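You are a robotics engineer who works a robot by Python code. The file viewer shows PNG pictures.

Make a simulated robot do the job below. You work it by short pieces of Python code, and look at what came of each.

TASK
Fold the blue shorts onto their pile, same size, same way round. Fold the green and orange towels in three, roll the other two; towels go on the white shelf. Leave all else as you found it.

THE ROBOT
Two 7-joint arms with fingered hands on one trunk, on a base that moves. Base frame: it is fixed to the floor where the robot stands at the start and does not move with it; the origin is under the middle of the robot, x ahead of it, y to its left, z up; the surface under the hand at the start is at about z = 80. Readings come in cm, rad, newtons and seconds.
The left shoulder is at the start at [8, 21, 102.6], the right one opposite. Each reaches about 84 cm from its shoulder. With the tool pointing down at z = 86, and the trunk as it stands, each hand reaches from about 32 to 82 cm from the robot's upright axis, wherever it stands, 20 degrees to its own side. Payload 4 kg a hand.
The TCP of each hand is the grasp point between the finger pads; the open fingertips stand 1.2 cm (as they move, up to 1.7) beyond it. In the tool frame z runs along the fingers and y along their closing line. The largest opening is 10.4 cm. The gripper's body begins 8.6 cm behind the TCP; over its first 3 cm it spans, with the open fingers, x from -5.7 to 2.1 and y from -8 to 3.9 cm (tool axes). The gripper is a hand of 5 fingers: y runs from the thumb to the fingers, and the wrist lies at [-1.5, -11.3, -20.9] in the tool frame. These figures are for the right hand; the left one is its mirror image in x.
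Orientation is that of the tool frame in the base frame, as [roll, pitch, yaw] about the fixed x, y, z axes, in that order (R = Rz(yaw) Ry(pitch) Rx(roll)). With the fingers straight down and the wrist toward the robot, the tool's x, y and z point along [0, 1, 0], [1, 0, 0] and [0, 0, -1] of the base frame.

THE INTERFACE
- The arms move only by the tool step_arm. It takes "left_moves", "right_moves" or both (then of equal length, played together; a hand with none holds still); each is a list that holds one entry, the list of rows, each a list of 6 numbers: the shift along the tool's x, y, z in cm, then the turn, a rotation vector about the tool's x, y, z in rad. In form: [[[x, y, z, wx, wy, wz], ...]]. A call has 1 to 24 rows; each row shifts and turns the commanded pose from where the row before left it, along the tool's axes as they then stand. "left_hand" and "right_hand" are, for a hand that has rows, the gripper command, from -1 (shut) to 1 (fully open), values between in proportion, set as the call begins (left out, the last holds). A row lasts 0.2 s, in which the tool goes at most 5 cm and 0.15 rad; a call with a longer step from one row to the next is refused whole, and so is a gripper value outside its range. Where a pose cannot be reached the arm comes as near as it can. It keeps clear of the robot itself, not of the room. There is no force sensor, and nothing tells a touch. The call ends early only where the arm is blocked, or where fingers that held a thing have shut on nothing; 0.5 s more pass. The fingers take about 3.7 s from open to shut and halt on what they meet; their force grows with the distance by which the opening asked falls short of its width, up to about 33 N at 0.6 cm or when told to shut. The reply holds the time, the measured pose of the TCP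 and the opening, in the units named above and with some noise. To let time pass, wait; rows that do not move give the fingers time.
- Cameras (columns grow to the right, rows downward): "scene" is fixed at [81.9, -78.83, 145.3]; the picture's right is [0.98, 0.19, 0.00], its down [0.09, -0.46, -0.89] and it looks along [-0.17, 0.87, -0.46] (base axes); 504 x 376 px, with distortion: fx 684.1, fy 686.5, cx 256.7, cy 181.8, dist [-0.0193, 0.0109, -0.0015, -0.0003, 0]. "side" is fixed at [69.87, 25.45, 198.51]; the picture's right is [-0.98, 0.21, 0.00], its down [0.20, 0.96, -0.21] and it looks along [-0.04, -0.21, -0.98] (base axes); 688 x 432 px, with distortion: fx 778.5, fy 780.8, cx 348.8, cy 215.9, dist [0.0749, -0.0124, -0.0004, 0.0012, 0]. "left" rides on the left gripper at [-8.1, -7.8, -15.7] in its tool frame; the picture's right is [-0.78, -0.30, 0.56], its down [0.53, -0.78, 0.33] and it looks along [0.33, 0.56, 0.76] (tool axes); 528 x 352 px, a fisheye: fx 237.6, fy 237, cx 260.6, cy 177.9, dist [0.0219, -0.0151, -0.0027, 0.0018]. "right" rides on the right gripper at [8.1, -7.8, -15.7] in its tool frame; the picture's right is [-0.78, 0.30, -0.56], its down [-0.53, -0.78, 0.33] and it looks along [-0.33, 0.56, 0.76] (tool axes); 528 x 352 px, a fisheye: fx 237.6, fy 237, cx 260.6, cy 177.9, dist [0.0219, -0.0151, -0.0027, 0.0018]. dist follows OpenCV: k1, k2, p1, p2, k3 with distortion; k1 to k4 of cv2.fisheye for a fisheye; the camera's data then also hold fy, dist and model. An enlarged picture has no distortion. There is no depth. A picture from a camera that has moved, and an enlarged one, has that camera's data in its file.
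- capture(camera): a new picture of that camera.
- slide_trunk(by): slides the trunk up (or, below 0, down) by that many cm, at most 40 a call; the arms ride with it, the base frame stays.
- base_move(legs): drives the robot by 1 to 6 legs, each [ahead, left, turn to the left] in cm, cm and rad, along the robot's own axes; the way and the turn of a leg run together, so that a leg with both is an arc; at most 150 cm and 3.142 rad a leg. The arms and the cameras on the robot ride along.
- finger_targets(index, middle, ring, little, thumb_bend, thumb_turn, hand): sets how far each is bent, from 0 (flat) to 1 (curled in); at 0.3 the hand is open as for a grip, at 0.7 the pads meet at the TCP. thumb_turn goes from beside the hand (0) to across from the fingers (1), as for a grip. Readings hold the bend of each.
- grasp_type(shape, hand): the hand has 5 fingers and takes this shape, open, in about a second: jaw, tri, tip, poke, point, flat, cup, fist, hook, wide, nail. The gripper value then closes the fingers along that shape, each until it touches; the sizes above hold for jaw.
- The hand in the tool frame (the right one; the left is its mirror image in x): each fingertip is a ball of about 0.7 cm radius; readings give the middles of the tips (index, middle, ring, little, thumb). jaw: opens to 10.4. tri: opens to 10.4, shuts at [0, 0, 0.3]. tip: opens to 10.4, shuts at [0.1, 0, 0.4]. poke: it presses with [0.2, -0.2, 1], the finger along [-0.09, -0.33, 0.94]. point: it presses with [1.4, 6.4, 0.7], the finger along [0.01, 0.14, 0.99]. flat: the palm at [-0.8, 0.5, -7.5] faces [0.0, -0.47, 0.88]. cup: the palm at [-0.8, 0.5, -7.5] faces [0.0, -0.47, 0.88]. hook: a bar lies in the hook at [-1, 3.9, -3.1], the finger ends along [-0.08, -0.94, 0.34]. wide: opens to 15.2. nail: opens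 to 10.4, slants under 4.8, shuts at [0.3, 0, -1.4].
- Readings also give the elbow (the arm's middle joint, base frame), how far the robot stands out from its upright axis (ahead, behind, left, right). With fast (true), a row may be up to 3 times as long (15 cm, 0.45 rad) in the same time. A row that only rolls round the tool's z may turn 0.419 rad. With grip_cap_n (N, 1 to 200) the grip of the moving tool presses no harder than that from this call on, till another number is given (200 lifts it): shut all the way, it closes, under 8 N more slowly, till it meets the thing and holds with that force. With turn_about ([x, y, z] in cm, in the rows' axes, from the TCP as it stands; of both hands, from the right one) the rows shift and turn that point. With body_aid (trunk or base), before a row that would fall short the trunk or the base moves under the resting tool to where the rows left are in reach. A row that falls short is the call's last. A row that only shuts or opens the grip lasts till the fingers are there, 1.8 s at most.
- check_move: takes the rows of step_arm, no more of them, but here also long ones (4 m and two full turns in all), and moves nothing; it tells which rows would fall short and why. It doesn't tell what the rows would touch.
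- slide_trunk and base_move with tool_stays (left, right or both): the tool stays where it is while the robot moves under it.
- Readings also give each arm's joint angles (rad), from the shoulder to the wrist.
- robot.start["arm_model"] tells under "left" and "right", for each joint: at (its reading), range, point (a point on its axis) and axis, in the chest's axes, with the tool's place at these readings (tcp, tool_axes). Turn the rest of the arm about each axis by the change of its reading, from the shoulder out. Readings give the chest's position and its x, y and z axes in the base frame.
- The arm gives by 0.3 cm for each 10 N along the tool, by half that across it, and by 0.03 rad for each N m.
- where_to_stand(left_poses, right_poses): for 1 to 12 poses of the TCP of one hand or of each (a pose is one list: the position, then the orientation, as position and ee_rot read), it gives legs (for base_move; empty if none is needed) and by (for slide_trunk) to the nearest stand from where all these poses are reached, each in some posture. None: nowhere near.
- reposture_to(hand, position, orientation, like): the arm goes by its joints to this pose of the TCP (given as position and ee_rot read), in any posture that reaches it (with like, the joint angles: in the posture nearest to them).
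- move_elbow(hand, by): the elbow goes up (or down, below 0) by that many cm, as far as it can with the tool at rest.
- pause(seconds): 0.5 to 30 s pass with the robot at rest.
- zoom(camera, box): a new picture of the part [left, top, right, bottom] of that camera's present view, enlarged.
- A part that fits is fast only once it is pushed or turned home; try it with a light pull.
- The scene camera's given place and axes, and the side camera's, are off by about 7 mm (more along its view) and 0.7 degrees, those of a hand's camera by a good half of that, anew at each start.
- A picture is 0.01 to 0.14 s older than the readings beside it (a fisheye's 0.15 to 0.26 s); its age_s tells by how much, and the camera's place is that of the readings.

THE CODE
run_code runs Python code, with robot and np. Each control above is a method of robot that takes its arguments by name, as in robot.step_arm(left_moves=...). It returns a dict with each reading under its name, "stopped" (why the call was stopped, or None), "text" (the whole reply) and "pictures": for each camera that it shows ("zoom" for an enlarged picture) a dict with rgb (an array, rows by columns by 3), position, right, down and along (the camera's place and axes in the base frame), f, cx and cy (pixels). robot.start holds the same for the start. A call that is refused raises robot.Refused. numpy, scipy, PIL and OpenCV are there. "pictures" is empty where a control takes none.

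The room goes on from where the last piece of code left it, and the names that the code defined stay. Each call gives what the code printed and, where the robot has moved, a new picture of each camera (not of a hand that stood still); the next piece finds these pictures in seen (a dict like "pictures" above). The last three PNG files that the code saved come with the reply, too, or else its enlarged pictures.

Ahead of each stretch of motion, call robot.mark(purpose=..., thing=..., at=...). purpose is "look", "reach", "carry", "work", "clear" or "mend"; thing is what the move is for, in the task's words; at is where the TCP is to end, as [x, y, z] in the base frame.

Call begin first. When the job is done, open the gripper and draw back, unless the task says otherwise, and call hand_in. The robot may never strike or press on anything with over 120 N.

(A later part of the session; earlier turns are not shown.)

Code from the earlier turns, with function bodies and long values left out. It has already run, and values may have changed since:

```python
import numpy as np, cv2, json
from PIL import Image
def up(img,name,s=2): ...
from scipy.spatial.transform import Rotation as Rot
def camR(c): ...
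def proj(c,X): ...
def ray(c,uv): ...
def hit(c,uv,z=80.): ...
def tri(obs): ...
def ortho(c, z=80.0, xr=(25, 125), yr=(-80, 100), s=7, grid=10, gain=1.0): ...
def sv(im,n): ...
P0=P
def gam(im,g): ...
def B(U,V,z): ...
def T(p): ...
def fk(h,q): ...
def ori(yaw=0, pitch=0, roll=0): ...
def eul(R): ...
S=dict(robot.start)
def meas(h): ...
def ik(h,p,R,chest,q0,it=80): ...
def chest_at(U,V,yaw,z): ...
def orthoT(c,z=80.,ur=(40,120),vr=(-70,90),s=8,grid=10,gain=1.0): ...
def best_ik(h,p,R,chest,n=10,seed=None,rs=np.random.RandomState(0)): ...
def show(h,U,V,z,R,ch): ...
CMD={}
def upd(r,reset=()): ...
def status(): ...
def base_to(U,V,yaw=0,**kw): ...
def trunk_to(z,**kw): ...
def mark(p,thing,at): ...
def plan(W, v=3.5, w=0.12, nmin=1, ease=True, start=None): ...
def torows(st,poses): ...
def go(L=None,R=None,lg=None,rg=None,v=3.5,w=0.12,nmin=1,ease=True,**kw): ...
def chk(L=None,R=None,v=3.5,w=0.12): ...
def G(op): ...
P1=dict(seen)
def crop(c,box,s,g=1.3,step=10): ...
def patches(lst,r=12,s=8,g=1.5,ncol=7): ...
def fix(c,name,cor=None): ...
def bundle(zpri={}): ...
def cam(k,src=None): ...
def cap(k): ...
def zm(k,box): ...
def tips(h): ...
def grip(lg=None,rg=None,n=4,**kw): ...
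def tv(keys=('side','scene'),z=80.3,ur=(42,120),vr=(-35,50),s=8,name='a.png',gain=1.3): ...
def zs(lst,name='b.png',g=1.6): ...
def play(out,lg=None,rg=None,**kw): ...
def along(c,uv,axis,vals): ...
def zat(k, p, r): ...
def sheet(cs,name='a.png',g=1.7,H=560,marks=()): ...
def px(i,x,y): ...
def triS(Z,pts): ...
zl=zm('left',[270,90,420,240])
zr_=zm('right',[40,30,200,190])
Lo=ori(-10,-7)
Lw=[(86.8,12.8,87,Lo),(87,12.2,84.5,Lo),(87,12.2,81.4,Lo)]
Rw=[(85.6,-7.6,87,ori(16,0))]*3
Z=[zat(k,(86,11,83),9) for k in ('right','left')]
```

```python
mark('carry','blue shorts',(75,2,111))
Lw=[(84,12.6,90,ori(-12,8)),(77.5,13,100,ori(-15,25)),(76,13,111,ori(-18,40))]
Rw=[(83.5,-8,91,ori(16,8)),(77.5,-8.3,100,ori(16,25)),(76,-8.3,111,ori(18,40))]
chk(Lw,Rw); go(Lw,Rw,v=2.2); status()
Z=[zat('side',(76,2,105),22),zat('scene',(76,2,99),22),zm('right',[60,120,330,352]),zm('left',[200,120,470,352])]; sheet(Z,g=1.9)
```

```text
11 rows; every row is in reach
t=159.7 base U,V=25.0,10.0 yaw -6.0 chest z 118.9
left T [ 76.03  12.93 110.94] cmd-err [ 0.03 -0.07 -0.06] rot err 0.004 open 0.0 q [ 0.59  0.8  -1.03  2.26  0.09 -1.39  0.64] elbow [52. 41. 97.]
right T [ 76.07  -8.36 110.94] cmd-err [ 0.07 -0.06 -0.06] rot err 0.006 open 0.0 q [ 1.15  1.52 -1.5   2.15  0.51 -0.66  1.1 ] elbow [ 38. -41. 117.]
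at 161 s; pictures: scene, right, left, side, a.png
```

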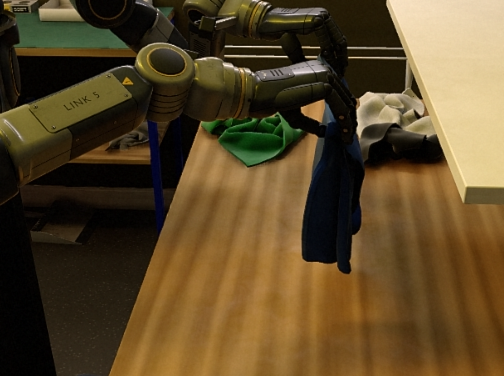

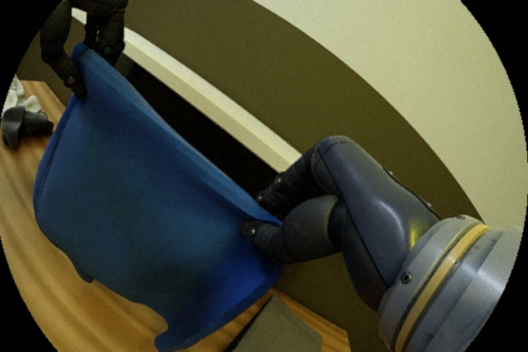

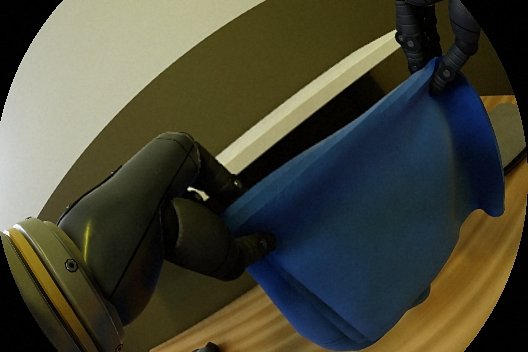

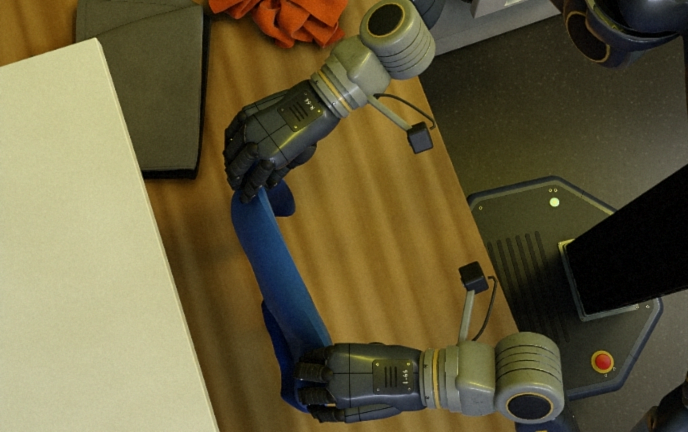

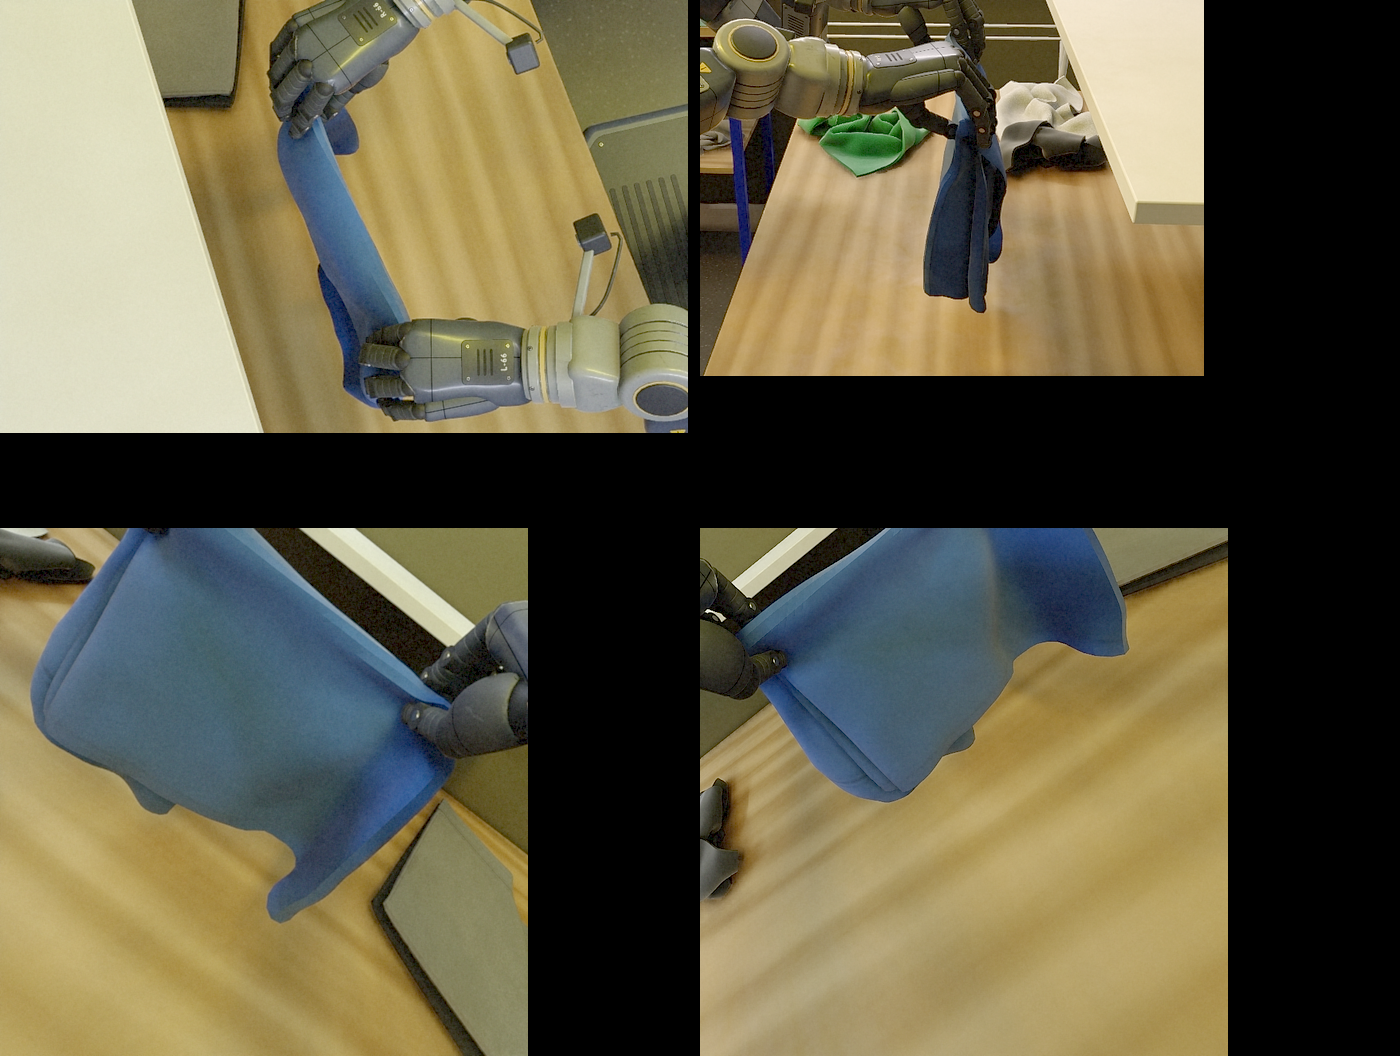

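```python
status()
Z=[zm('side',[215,170,355,425]),zm('scene',[285,130,385,285]),zm('right',[20,170,280,352]),zm('left',[280,150,520,352])]; sheet(Z,g=2.4)
```

```text
t=159.7 base U,V=25.0,10.0 yaw -6.0 chest z 118.9
left T [ 76.03  12.93 110.94] cmd-err [ 0.03 -0.07 -0.06] rot err 0.004 open 0.0 q [ 0.59  0.8  -1.03  2.26  0.09 -1.39  0.64] elbow [52. 41. 97.]
right T [ 76.07  -8.36 110.94] cmd-err [ 0.07 -0.06 -0.06] rot err 0.006 open 0.0 q [ 1.15  1.52 -1.5   2.15  0.51 -0.66  1.1 ] elbow [ 38. -41. 117.]
at 161 s; pictures: a.png
```

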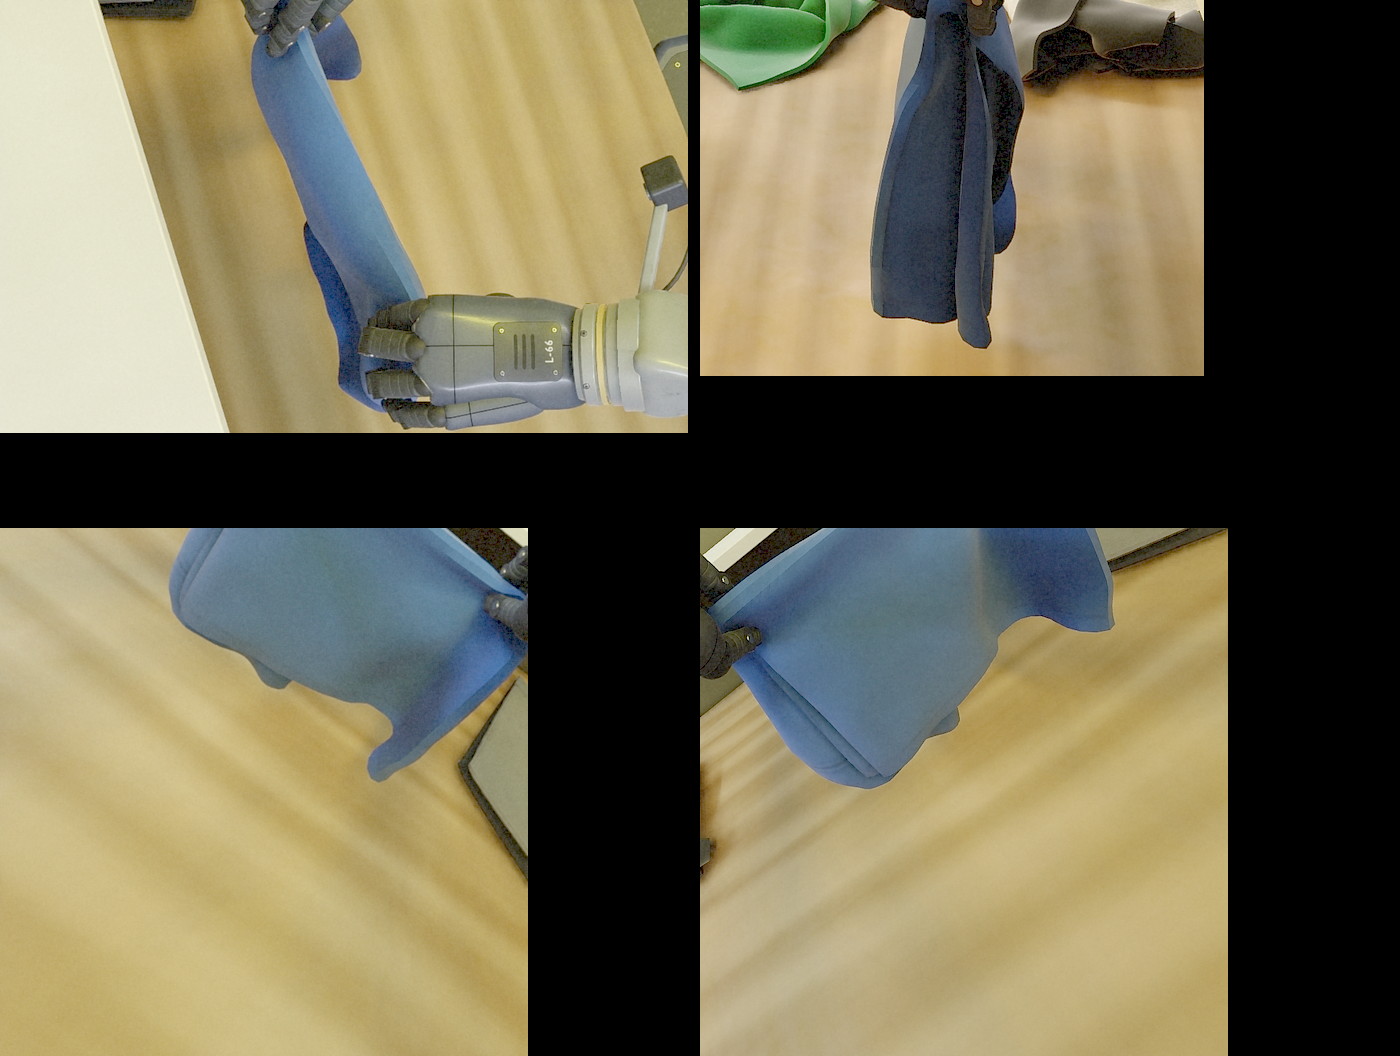

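```python
print('waist tip',triS(Z,{1:(1005,252),2:(282,688),3:(953,731)}))
print('waist tip + side',triS(Z,{0:(307,225),1:(1005,252),2:(282,688),3:(953,731)}))
print('leg A outer hem',triS(Z,{0:(358,72),1:(877,315),2:(378,780),3:(1112,627)}))
print('leg B outer hem',triS(Z,{0:(333,15),1:(985,346)}))
print('leg inner hem',triS(Z,{2:(185,622),3:(885,783)}))
print(along(Z[1],px(1,985,346),0,[75,77,79]),along(Z[1],px(1,1022,100),1,[13,8,3,-2]),along(Z[1],px(1,997,203),1,[13,8,3,-2]))
```

```text
waist tip (array([77.8,  4.2, 85.9]), [2.85, 1.12, 1.78])
waist tip + side (array([78.5,  3.4, 86.1]), [2.63, 2.49, 1.69, 2.51])
leg A outer hem (array([72. , -9.3, 91.8]), [0.99, 0.07, 0.48, 0.56])
leg B outer hem (array([ 75.3, -13.4,  92.8]), [2.62, 2.62])
leg inner hem (array([73.7, 12.9, 90. ]), [0.14, 0.14])
[[ 75.  -53.9 121.4]
 [ 77.  -26.6 102.1]
 [ 79.    0.7  82.7]] [[ 81.2  13.   94.4]
 [ 80.8   8.   97. ]
 [ 80.4   3.   99.5]
 [ 79.9  -2.  102. ]] [[80.  13.  86.3]
 [79.7  8.  89.2]
 [79.3  3.  92.2]
 [78.9 -2.  95.1]]
at 161 s; pictures: none, as the robot has not moved
```

```python
def pair(U,V,z,yaw,half=10.65,pl=40,pr=40,dl=-15,dr=25,zr=None,rl=0,rr=0):
    a=np.radians(yaw); l=np.array([-np.sin(a),np.cos(a)])*half
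    return (U+l[0],V+l[1],z,ori(yaw+dl,pl,rl)),(U-l[0],V-l[1],z if zr is None else zr,ori(yaw+dr,pr,rr))
def both(ws): return [w[0] for w in ws],[w[1] for w in ws]
Lw,Rw=both([pair(75,-1,110,-28,pl=60,pr=45,dl=-12,dr=35)])
chk(Lw,Rw); go(Lw,Rw,v=2,w=0.08); status()
Z=[zat('side',(75,-1,104),18),zat('scene',(75,-1,97),16),zm('right',[20,100,300,352]),zm('left',[230,100,520,352])]; sheet(Z,g=2.3)
```

```text
6 rows; every row is in reach
t=163.6 base U,V=25.0,10.0 yaw -6.0 chest z 118.9
left T [ 80.11   8.35 109.88] cmd-err [ 0.11 -0.05 -0.12] rot err 0.003 open 0.0 q [ 0.92  0.67 -1.29  1.99  0.43 -0.38  0.28] elbow [46. 45. 95.]
right T [ 70.11 -10.46 109.94] cmd-err [ 0.11 -0.05 -0.06] rot err 0.003 open 0.0 q [ 1.29  1.25 -1.59  2.43  0.11 -0.96  1.19] elbow [ 34. -40. 110.]
at 165 s; pictures: scene, right, left, side, a.png
```

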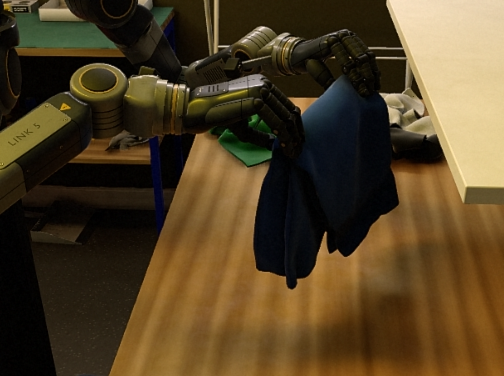

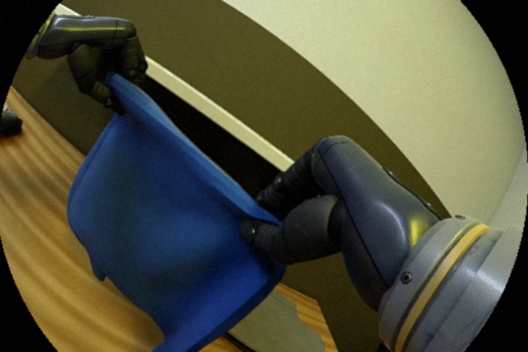

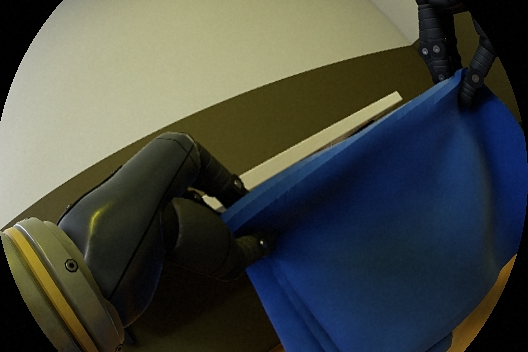

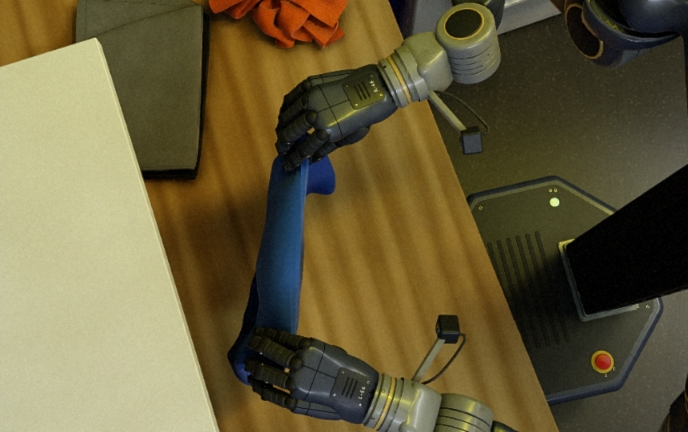

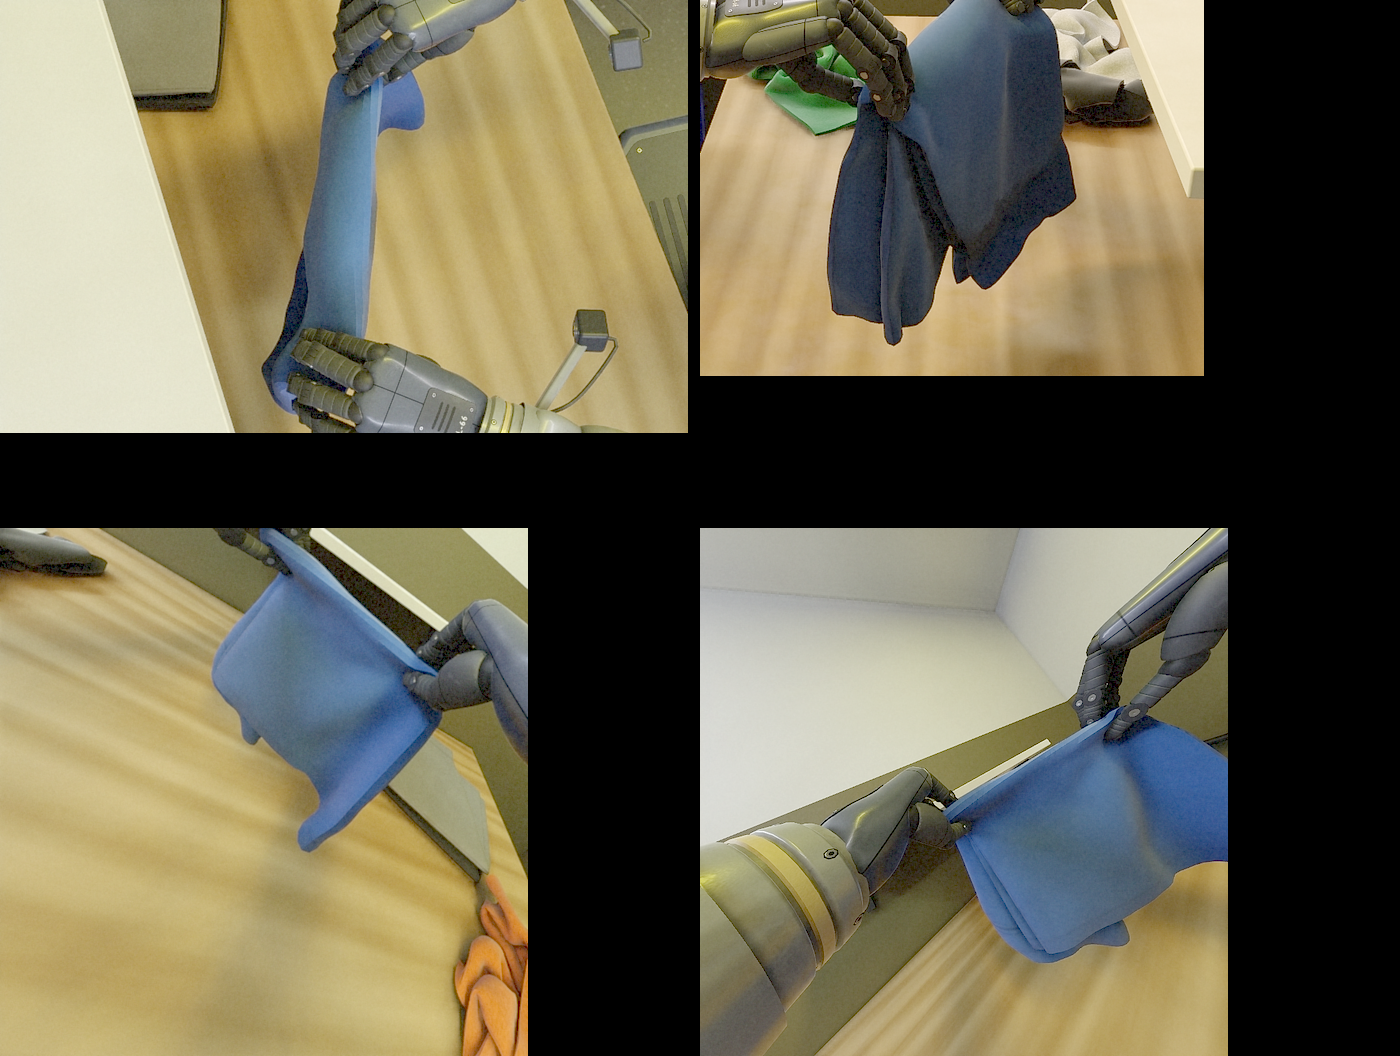

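```python
c=zm('scene',[310,150,410,270])
acc=np.mean([zm('scene',[310,150,410,270])['rgb'].astype(float) for _ in range(3)],0)
up((255*np.clip(acc/90.,0,1)**0.55).astype(np.uint8),'b.png',2)
print('waist low',triS(Z,{1:(985,290),2:(250,743),3:(1127,945)}))
print('waist low2',triS(Z,{1:(958,283),2:(250,743),3:(1127,945)}))
print('waist left',triS(Z,{1:(1076,201),0:(262,375)}))
print('legA hem',triS(Z,{1:(833,315),0:(421,125),2:(305,850)}))
zc=zm('scene',[440,160,504,220]); 
print('shelf bottom',T(tri([(fix(P0['scene'],'scene'),(463.3,202.5)),(fix(P0['right'],'right'),(404.5,48.3)),(fix(P1['right'],'right'),(461.3,98.8))])[0]))
# hand top in the scene picture
print(along(cap('scene'),(345,30),1,[8,10,12,14]))
# trunk column
c=cap('side'); print([T(hit(c,p,22)).round(1) for p in [(560,243),(585,325)]])
```

```text
waist low (array([77.3,  0.4, 85.2]), [1.25, 0.26, 1.08])
waist low2 (array([75.9,  0.5, 86.3]), [0.14, 0.26, 0.33])
waist left (array([86.8,  8. , 91.1]), [0.08, 0.08])
legA hem (array([ 65.7, -10.4,  90.2]), [0.16, 0.62, 0.6])
shelf bottom [ 87.27 -29.68 112.97]
[[ 76.7   8.  119.2]
 [ 76.7  10.  118.7]
 [ 76.8  12.  118.1]
 [ 76.9  14.  117.6]]
[array([16.8,  1.8, 22. ]), array([18.6, 20.7, 22. ])]
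at 167 s; pictures: b.png
```

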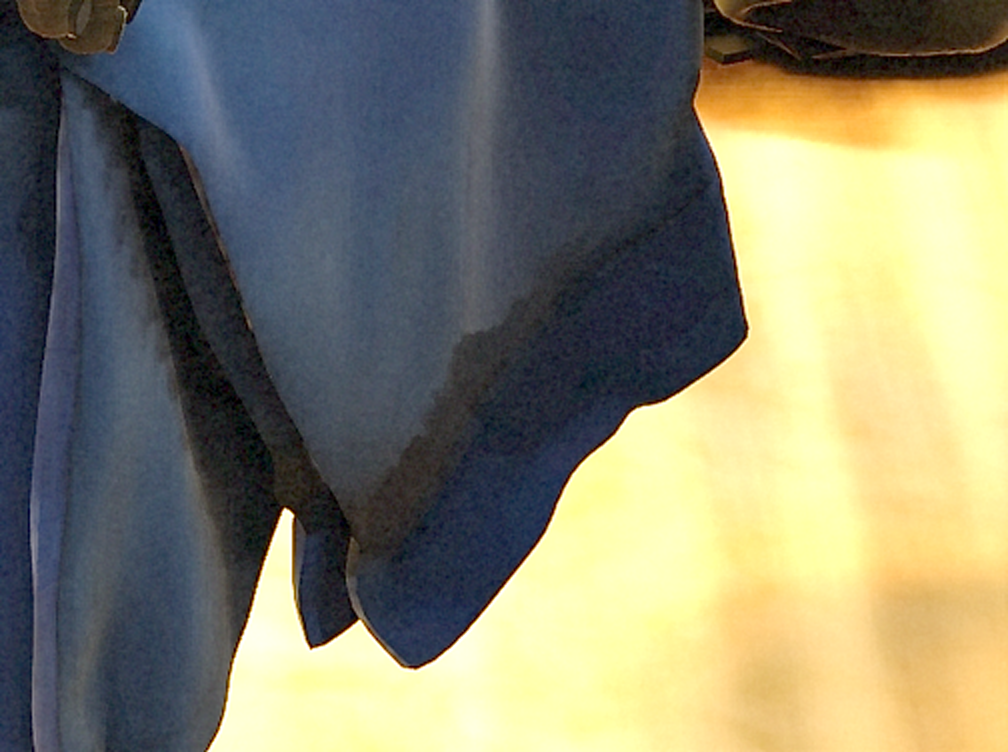

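```python
Lw,Rw=both([pair(76,-2,111,-20,half=10.3,pl=92,pr=45,dl=-12,dr=30,zr=105.5)])
chk(Lw,Rw); go(Lw,Rw,v=2.5,w=0.1); status()
Z=[zat('side',(75,-1,104),18),zat('scene',(75,-1,101),20),zm('right',[20,100,300,352]),zm('left',[230,100,520,352])]; sheet(Z,g=2.3)
```

```text
7 rows; every row is in reach
t=169.5 base U,V=25.0,10.0 yaw -6.0 chest z 119.0
left T [ 79.54   7.6  110.83] cmd-err [ 0.01 -0.08 -0.17] rot err 0.006 open 0.0 q [ 0.77  0.23 -1.18  1.73  0.22  0.43  0.  ] elbow [38. 35. 90.]
right T [ 72.48 -11.76 105.42] cmd-err [ 0.   -0.08 -0.08] rot err 0.008 open 0.0 q [ 1.39  1.16 -1.75  2.29 -0.02 -0.69  1.17] elbow [ 31. -40. 107.]
at 171 s; pictures: scene, right, left, side, a.png
```

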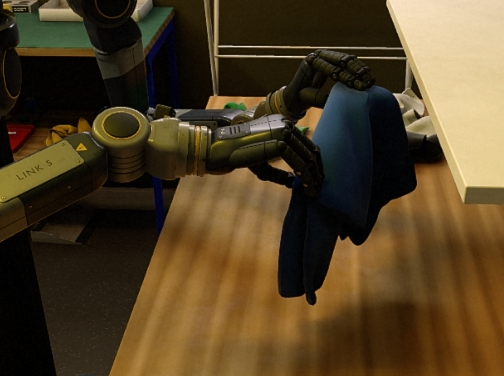

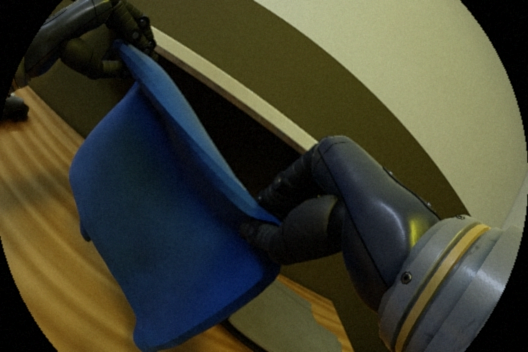

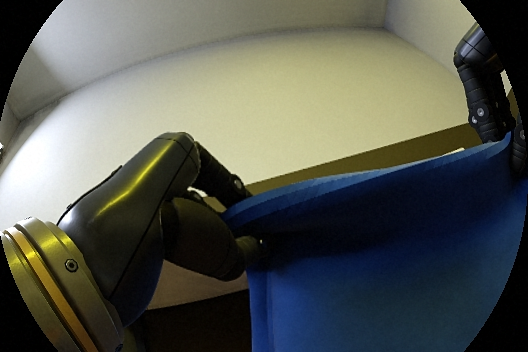

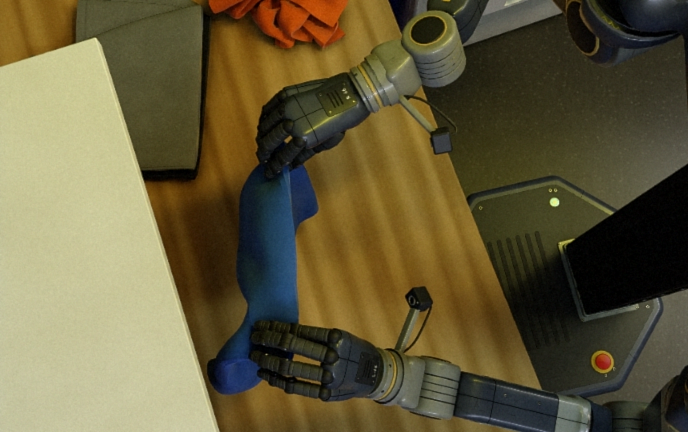

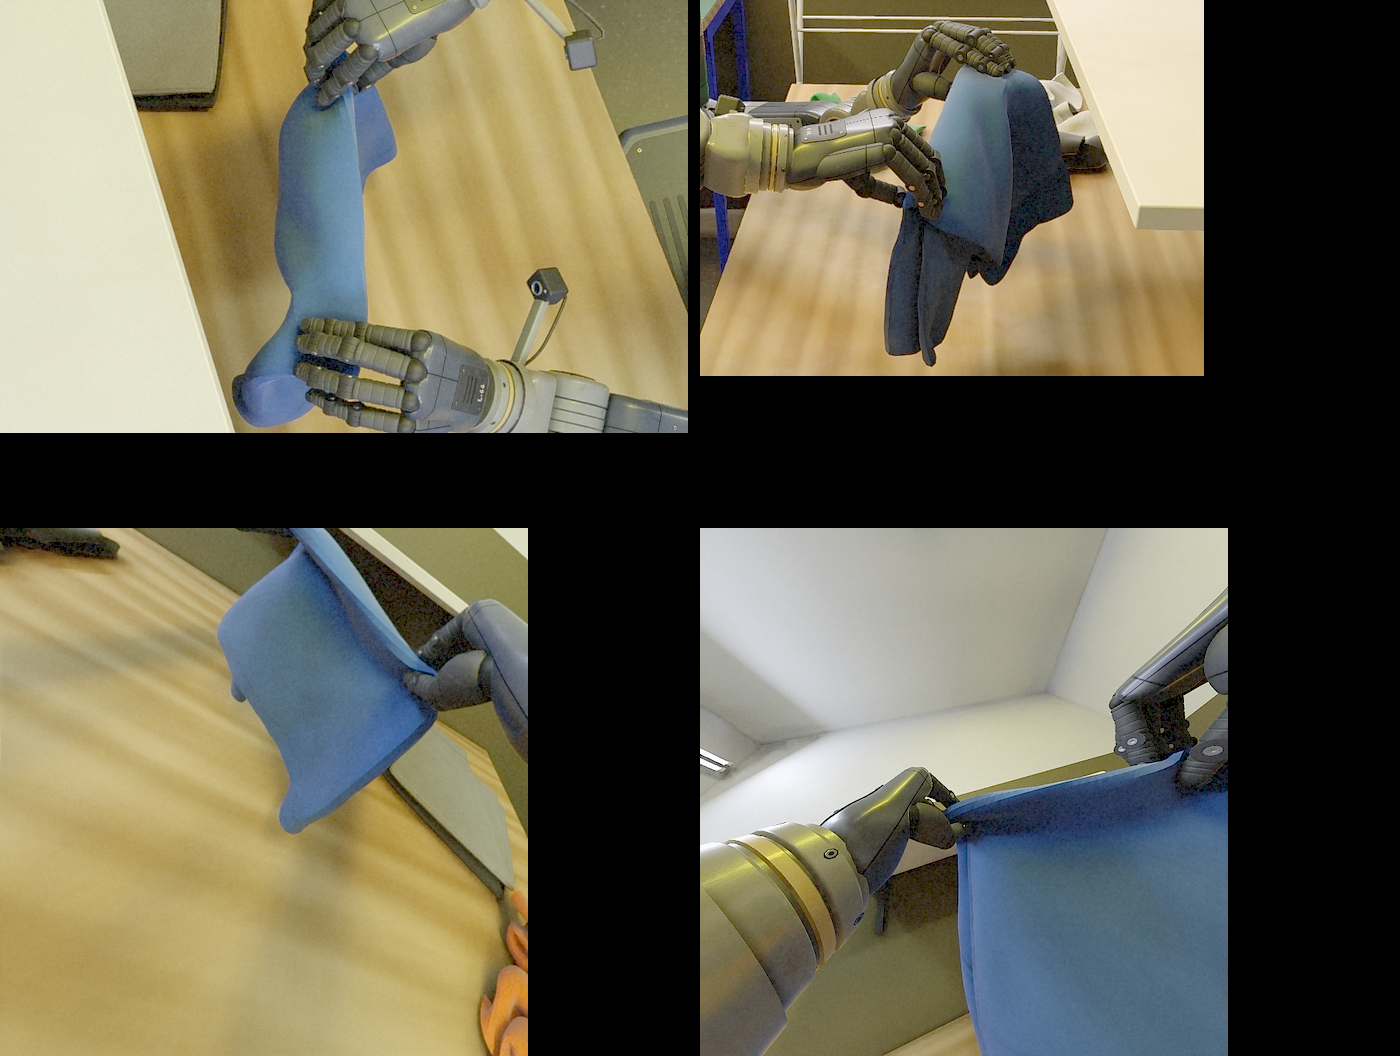

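```python
print('legA hem',triS(Z,{1:(888,354),0:(397,160),2:(290,832)}))
print('waist low',triS(Z,{1:(993,284),2:(239,702)}), triS(Z,{1:(972,276),2:(239,702)}))
print('legB',along(Z[1],px(1,930,365),0,[71,72,73]), along(Z[1],px(1,930,365),1,[-10,-13,-16]))
print('hand top',along(Z[1],px(1,938,21),1,[8,11,14]))
print('waist left',triS(Z,{1:(1072,210),0:(235,385)}))
# bracket from earlier pictures
zb=zm('right',[230,60,330,150]); sv(gam(zb['rgb'],3),'b.png')
for z in (109,110,111,112): print(z, T(hit(fix(P1['right'],'right'),[(440,18),(430,40)],z)).round(1).tolist())
up(gam(P1['right']['rgb'][0:120,320:500],2.5),'a.png',5)
```

```text
legA hem (array([69. , -9.3, 85.4]), [0.08, 1.01, 1.0])
waist low (array([80.2,  4.4, 85.1]), [0.65, 0.65]) (array([77.8,  3.4, 87.1]), [0.29, 0.29])
legB [[  71.  -218.8  247.7]
 [  72.  -130.4  178.6]
 [  73.   -41.9  109.5]] [[ 73.4 -10.   84.6]
 [ 73.3 -13.   87. ]
 [ 73.3 -16.   89.3]]
hand top [[ 73.    8.  116.3]
 [ 73.   11.  115.4]
 [ 73.   14.  114.5]]
waist left (array([89.2,  8.3, 93.9]), [0.17, 0.17])
109 [[31.5, 5.3, 109.0], [-22.5, 30.8, 109.0]]
110 [[38.9, 2.4, 110.0], [2.6, 19.5, 110.0]]
111 [[46.3, -0.6, 111.0], [27.8, 8.2, 111.0]]
112 [[53.7, -3.5, 112.0], [52.9, -3.1, 112.0]]
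at 171 s; pictures: b.png, a.png
```

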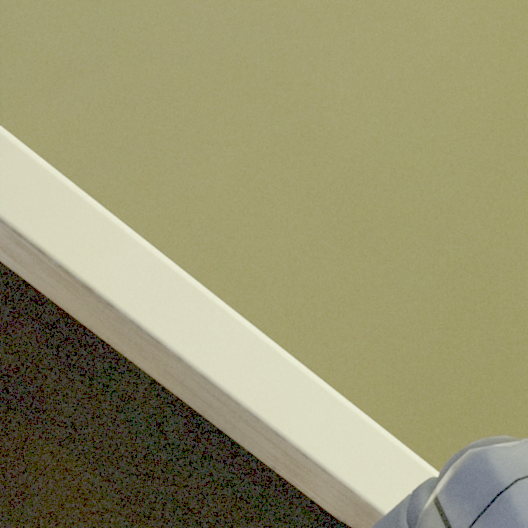

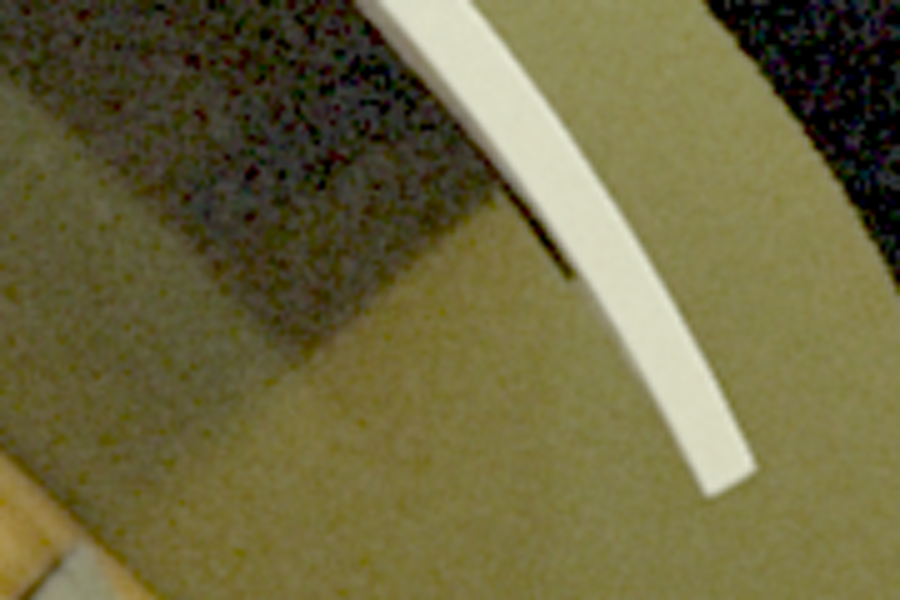

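```python
def elbow(h,by): 
    r=upd(robot.move_elbow(hand=h,by=float(by))); CMD[h]=CMD[h]; return r
mark('carry','blue shorts',(102,-44,106))
elbow('left',12); status()
Lw,Rw=both([pair(77.5,-3,106.2,-14,half=10.5,pl=96,pr=50,dl=-12,dr=26,zr=106),pair(86,-6,106,-10,half=10.5,pl=96,pr=55,dl=-12,dr=26,zr=106)])
chk(Lw,Rw); go(Lw[:1],Rw[:1],v=2); status()
Z=[zat('side',(78,-3,100),18),zat('scene',(78,-3,98),20),zm('right',[20,100,300,352])]; sheet(Z,g=2.3)
```

```text
t=172.7 base U,V=25.0,10.0 yaw -6.0 chest z 118.9
left T [ 79.64   7.64 110.86] cmd-err [ 0.12 -0.04 -0.14] rot err 0.007 open 0.0 q [ 0.84  0.92 -1.85  1.74  1.43  0.96 -0.73] elbow [ 52.  48. 101.]
right T [ 72.51 -11.76 105.42] cmd-err [ 0.04 -0.08 -0.08] rot err 0.008 open 0.0 q [ 1.39  1.16 -1.74  2.29 -0.02 -0.69  1.17] elbow [ 31. -40. 107.]
6 rows; every row is in reach
t=174.9 base U,V=25.0,10.0 yaw -6.0 chest z 119.1
left T [ 80.13   7.3  106.12] cmd-err [ 0.09  0.12 -0.08] rot err 0.005 open 0.0 q [ 0.74  0.8  -1.87  1.53  1.29  1.16 -0.71] elbow [51. 45. 99.]
right T [ 74.98 -13.13 105.96] cmd-err [ 0.02  0.05 -0.04] rot err 0.004 open 0.0 q [ 1.42  1.09 -1.73  2.17 -0.1  -0.48  1.16] elbow [ 30. -39. 106.]
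at 176 s; pictures: scene, right, left, side, a.png
```

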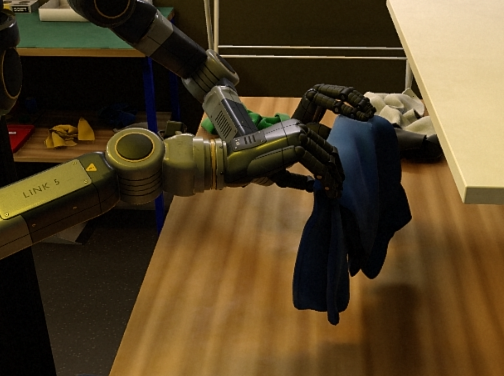

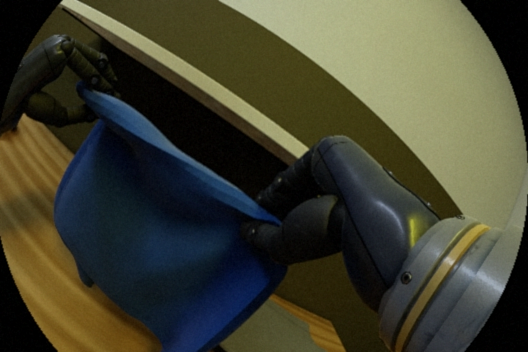

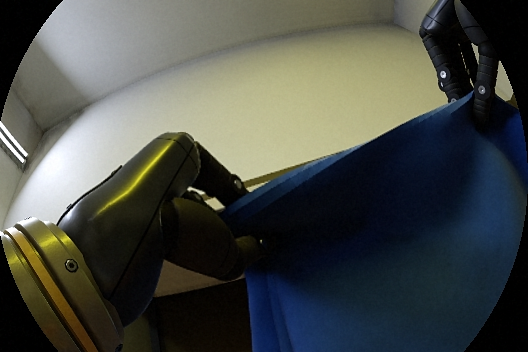

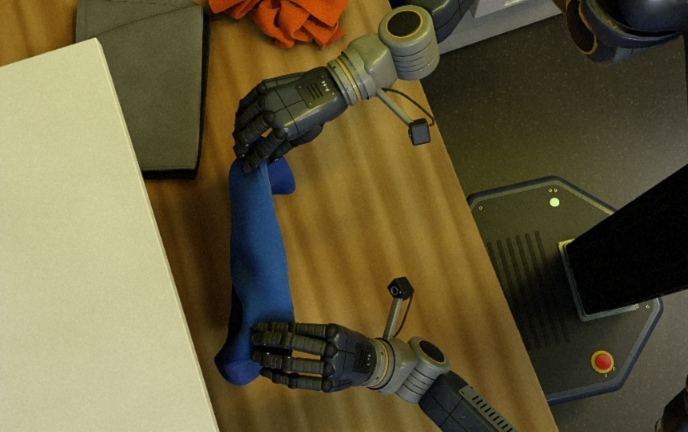

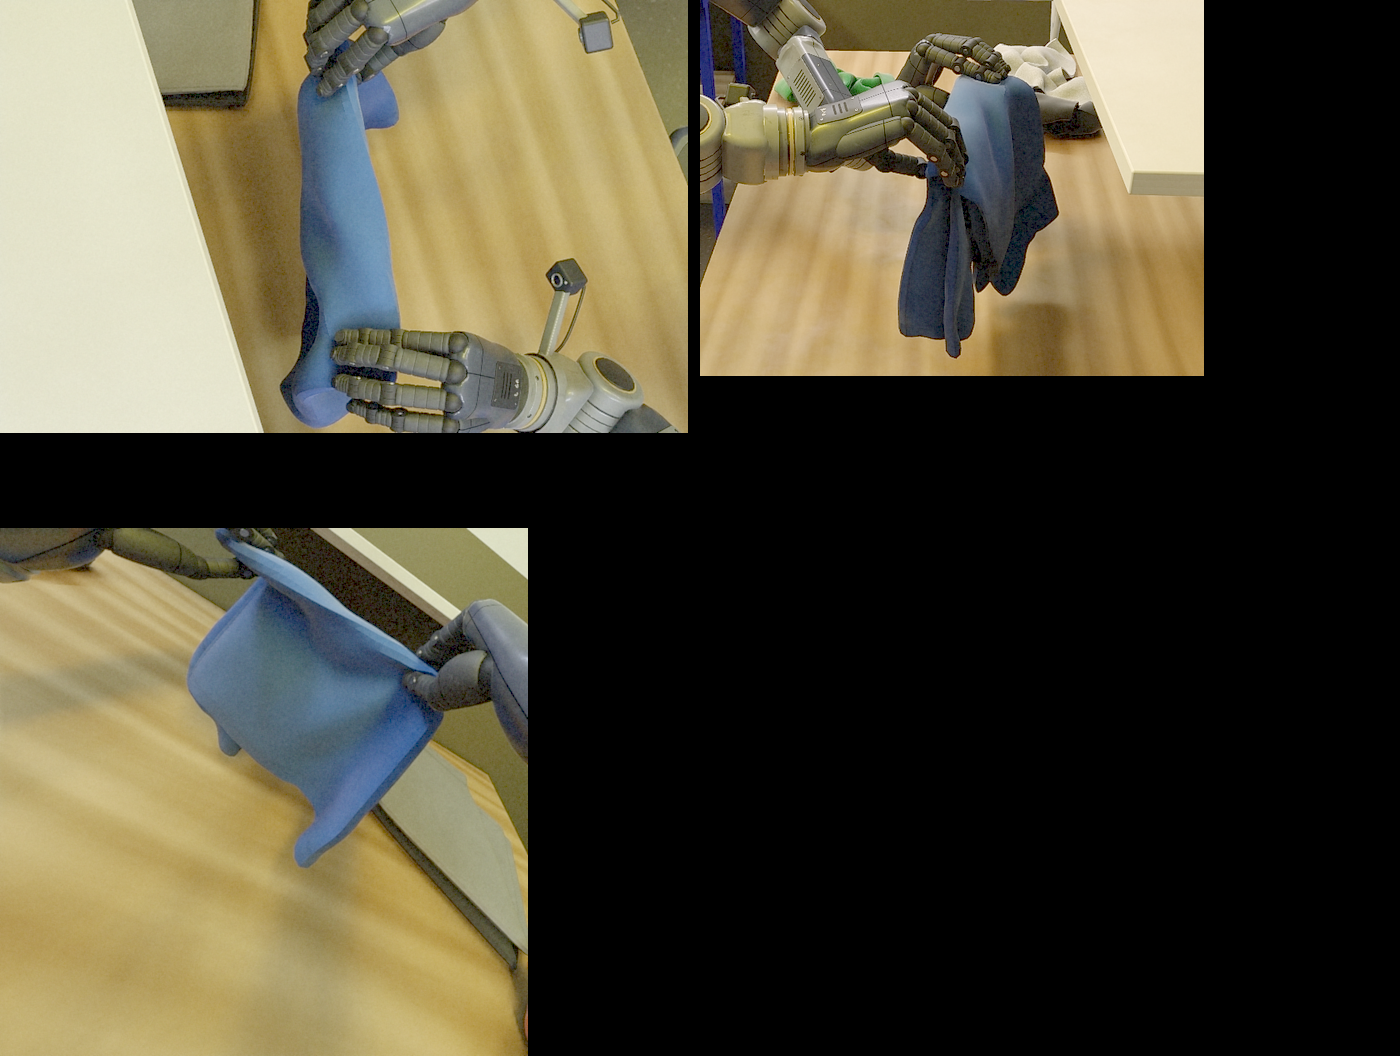

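```python
print('hand top',along(Z[1],px(1,936,35),1,[8,11,14]))
print('waist low',triS(Z,{1:(1005,295),2:(230,755)}))
go(Lw[1:],Rw[1:],v=2.2); status()
if S['left_position'][2]<106.6:
    base_to(30,-14,-14); status()
Z=[zat('side',(88,-38,95),22),zm('right',[20,100,300,352]),zm('left',[230,100,520,352])]; sheet(Z,g=2.3)
```

```text
hand top [[ 73.5   8.  111. ]
 [ 73.6  11.  109.9]
 [ 73.6  14.  108.8]]
waist low (array([82. ,  0. , 81.5]), [0.97, 0.97])
t=177.2 base U,V=25.0,10.0 yaw -6.0 chest z 119.0
left T [ 87.9    4.43 105.99] cmd-err [ 0.08  0.09 -0.01] rot err 0.003 open 0.0 q [ 0.42  0.86 -1.63  1.22  1.39  1.18 -0.67] elbow [ 56.  39. 100.]
right T [ 84.14 -16.38 105.97] cmd-err [-0.04 -0.04 -0.03] rot err 0.004 open 0.0 q [ 1.22  1.08 -1.56  1.77 -0.1  -0.16  1.18] elbow [ 35. -38. 105.]
STOPPED: stopped in leg 1: the robot was blocked (the scanner: something stands in an arm's way); the commanded pose is now the measured one
t=183.5 base U,V=29.1,-11.5 yaw -13.1 chest z 119.0
left T [ 91.35 -24.89 105.96] cmd-err [0. 0. 0.] rot err 0.000 open 0.0 q [ 0.42  0.86 -1.63  1.22  1.39  1.18 -0.66] elbow [ 64.  13. 100.]
right T [ 85.03 -45.03 105.94] cmd-err [0. 0. 0.] rot err 0.000 open 0.0 q [ 1.22  1.08 -1.56  1.77 -0.1  -0.16  1.17] elbow [ 34. -60. 105.]
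at 185 s; pictures: scene, right, left, side, a.png
```

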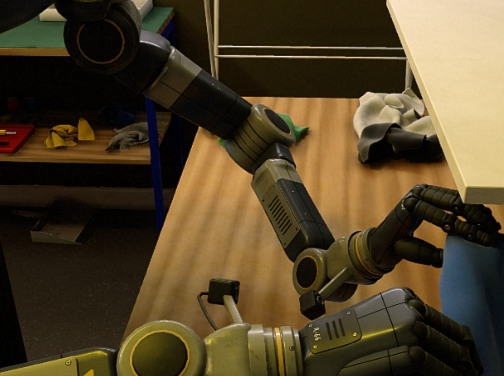

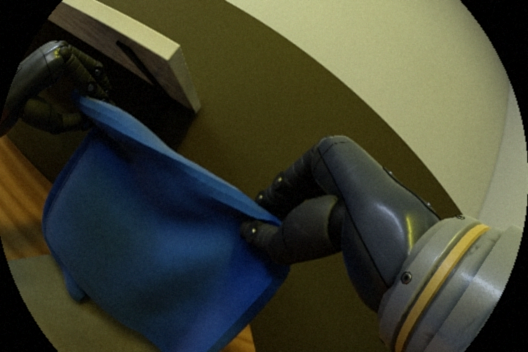

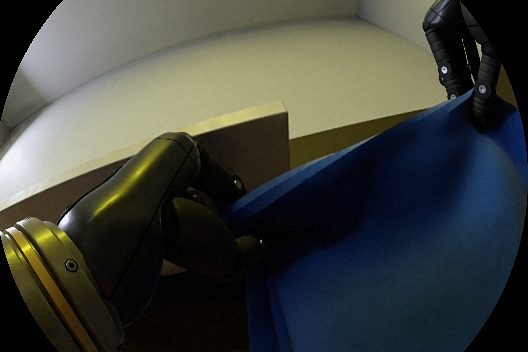

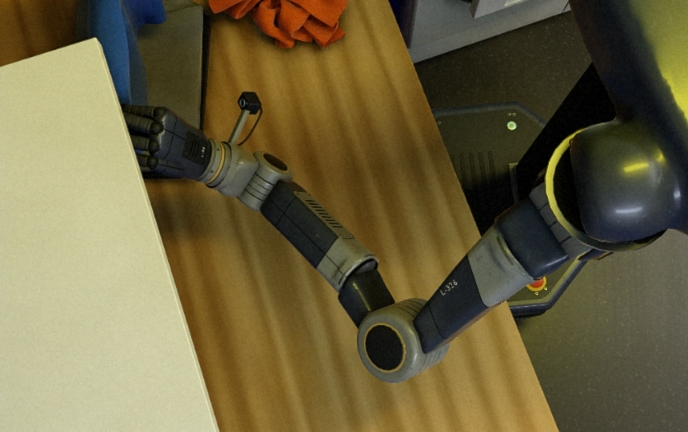

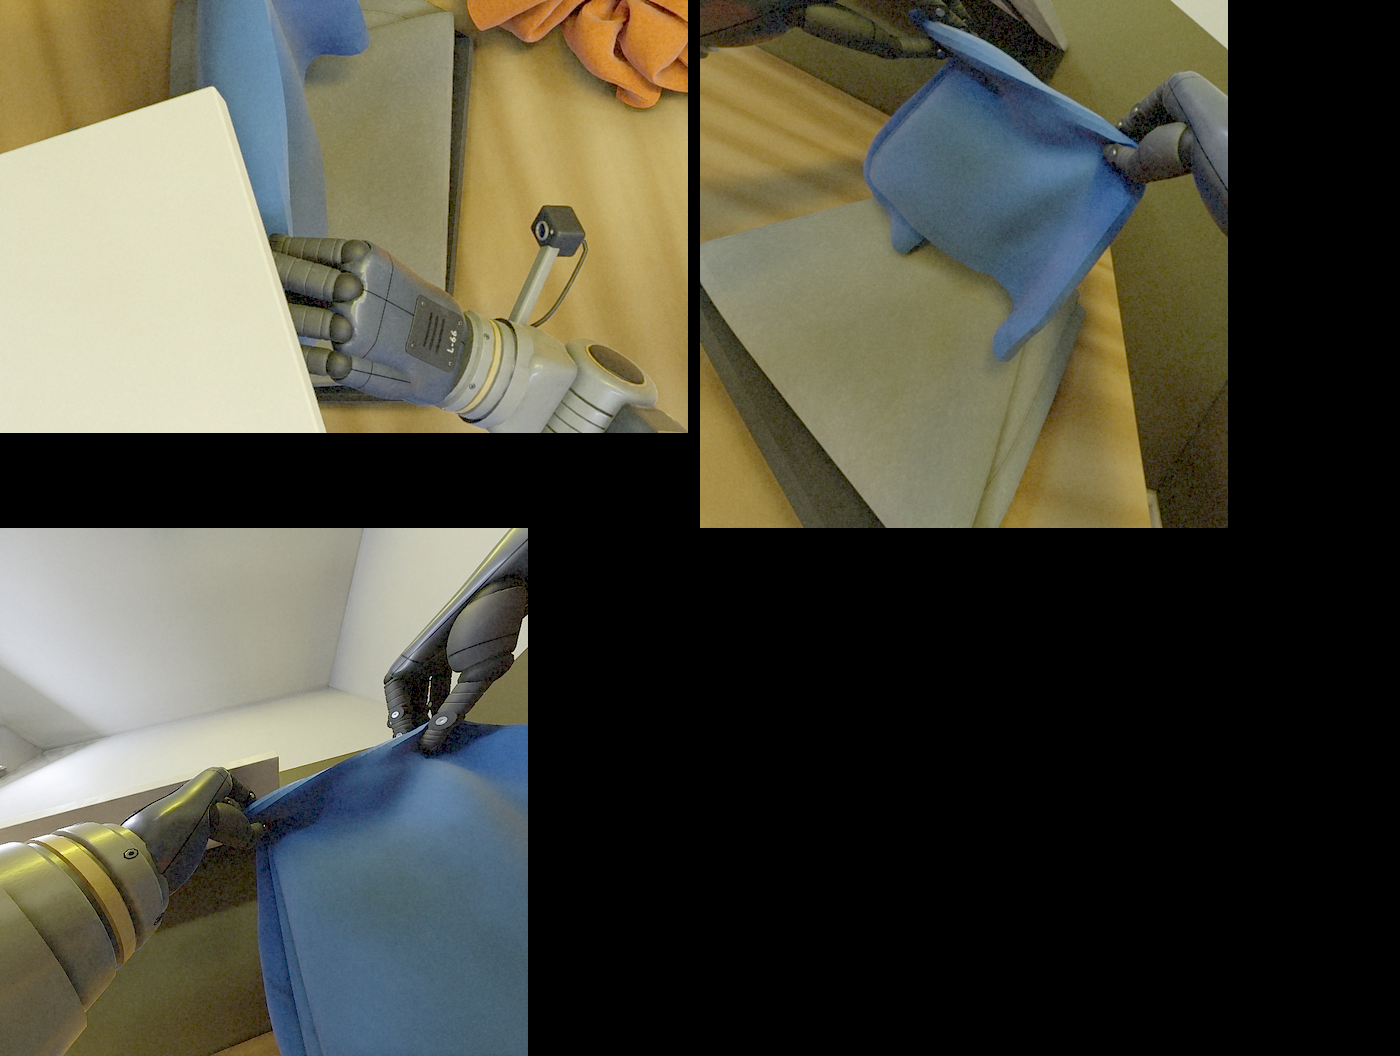

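```python
import os,glob
fs=sorted(glob.glob('*.png')); print(len(fs)); print([f for f in fs if 'zoom' not in f])
im=Image.open([f for f in fs if 'right' in f][-1]); print(im.info)
```

```text
3
['a.png', 'b.png', 'c.png']
Traceback (most recent call last):
  File "code63", line 4, in <module>
    im=Image.open([f for f in fs if 'right' in f][-1]); print(im.info)
                  ~~~~~~~~~~~~~~~~~~~~~~~~~~~~~~~^^^^
IndexError: list index out of range
at 185 s; pictures: none, as the robot has not moved
```

```python
Zs=[zm('left',[400,0,528,352]),zm('left',[470,60,528,352]),zm('left',[300,0,528,352]),zm('side',[380,0,688,200])]
el=T(S['right_elbow'])
sheet(Zs,g=2,marks=[el,(37,-65,95)])
for c in Zs: print(T(c['along']),c['f'])
def handcam(h,p,R):
    x=np.array([8.1,-7.8,-15.7]); r=np.array([-0.78,0.30,-0.56]);d=np.array([-0.53,-0.78,0.33]);al=np.array([-0.33,0.56,0.76])
    c0=P0[h]; p0=np.array(robot.start[h+'_position']); R0_=Rot.from_euler('xyz',robot.start[h+'_ee_rot']).as_matrix(); c=dict(c0)
    c['position']=B(*p)+R@(R0_.T@(c0['position']-p0))
    for k in('right','down','along'): c[k]=R@(R0_.T@c0[k])
    return fix(c,h)
cA=handcam('right',(78.41,6.61,83.79),ori(-95,9)); cB=handcam('left',(76.1,26.97,86.4),ori(-96,40)); cD=handcam('right',(81.05,-2.1,91.98),ori(-55,0))
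for nm,c,uv in [('A post top',cA,(372,33)),('A box bl',cA,(385,48)),('A box tl',cA,(413,27)),('A box tr',cA,(437,55)),('A bottle top',cA,(460,60)),('A front corner',cA,(400,82)),('B corner',cB,(303,70)),('D post',cD,(473,180)),('D box',cD,(516,189))]:
    print(nm,along(c,uv,1,[-65,-75,-85,-110]).tolist())
```

```text
[ 0.78 -0.05  0.63] 123.1
[ 0.78 -0.05  0.63] 123.1
[ 0.78 -0.05  0.63] 123.1
[-0.06 -0.2  -0.98] 1699.5
A post top [[57.0, -65.0, 99.3], [53.2, -75.0, 99.4], [49.5, -85.0, 99.5], [40.0, -110.0, 99.8]]
A box bl [[49.8, -65.0, 99.2], [45.1, -75.0, 99.3], [40.4, -85.0, 99.4], [28.8, -110.0, 99.7]]
A box tl [[49.3, -65.0, 112.5], [44.6, -75.0, 114.2], [39.9, -85.0, 115.9], [28.1, -110.0, 120.2]]
A box tr [[34.8, -65.0, 114.1], [28.3, -75.0, 116.1], [21.8, -85.0, 118.0], [5.5, -110.0, 122.8]]
A bottle top [[26.8, -65.0, 121.9], [19.4, -75.0, 124.7], [11.9, -85.0, 127.6], [-6.9, -110.0, 134.8]]
A front corner [[35.1, -65.0, 95.5], [28.6, -75.0, 95.1], [22.2, -85.0, 94.7], [6.0, -110.0, 93.8]]
B corner [[50.0, -65.0, 95.0], [48.2, -75.0, 95.2], [46.4, -85.0, 95.3], [41.9, -110.0, 95.8]]
D post [[56.7, -65.0, 103.0], [53.1, -75.0, 102.3], [49.5, -85.0, 101.6], [40.6, -110.0, 99.8]]
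D box [[48.8, -65.0, 116.1], [44.2, -75.0, 117.2], [39.6, -85.0, 118.3], [27.9, -110.0, 121.0]]
at 186 s; pictures: a.png
```

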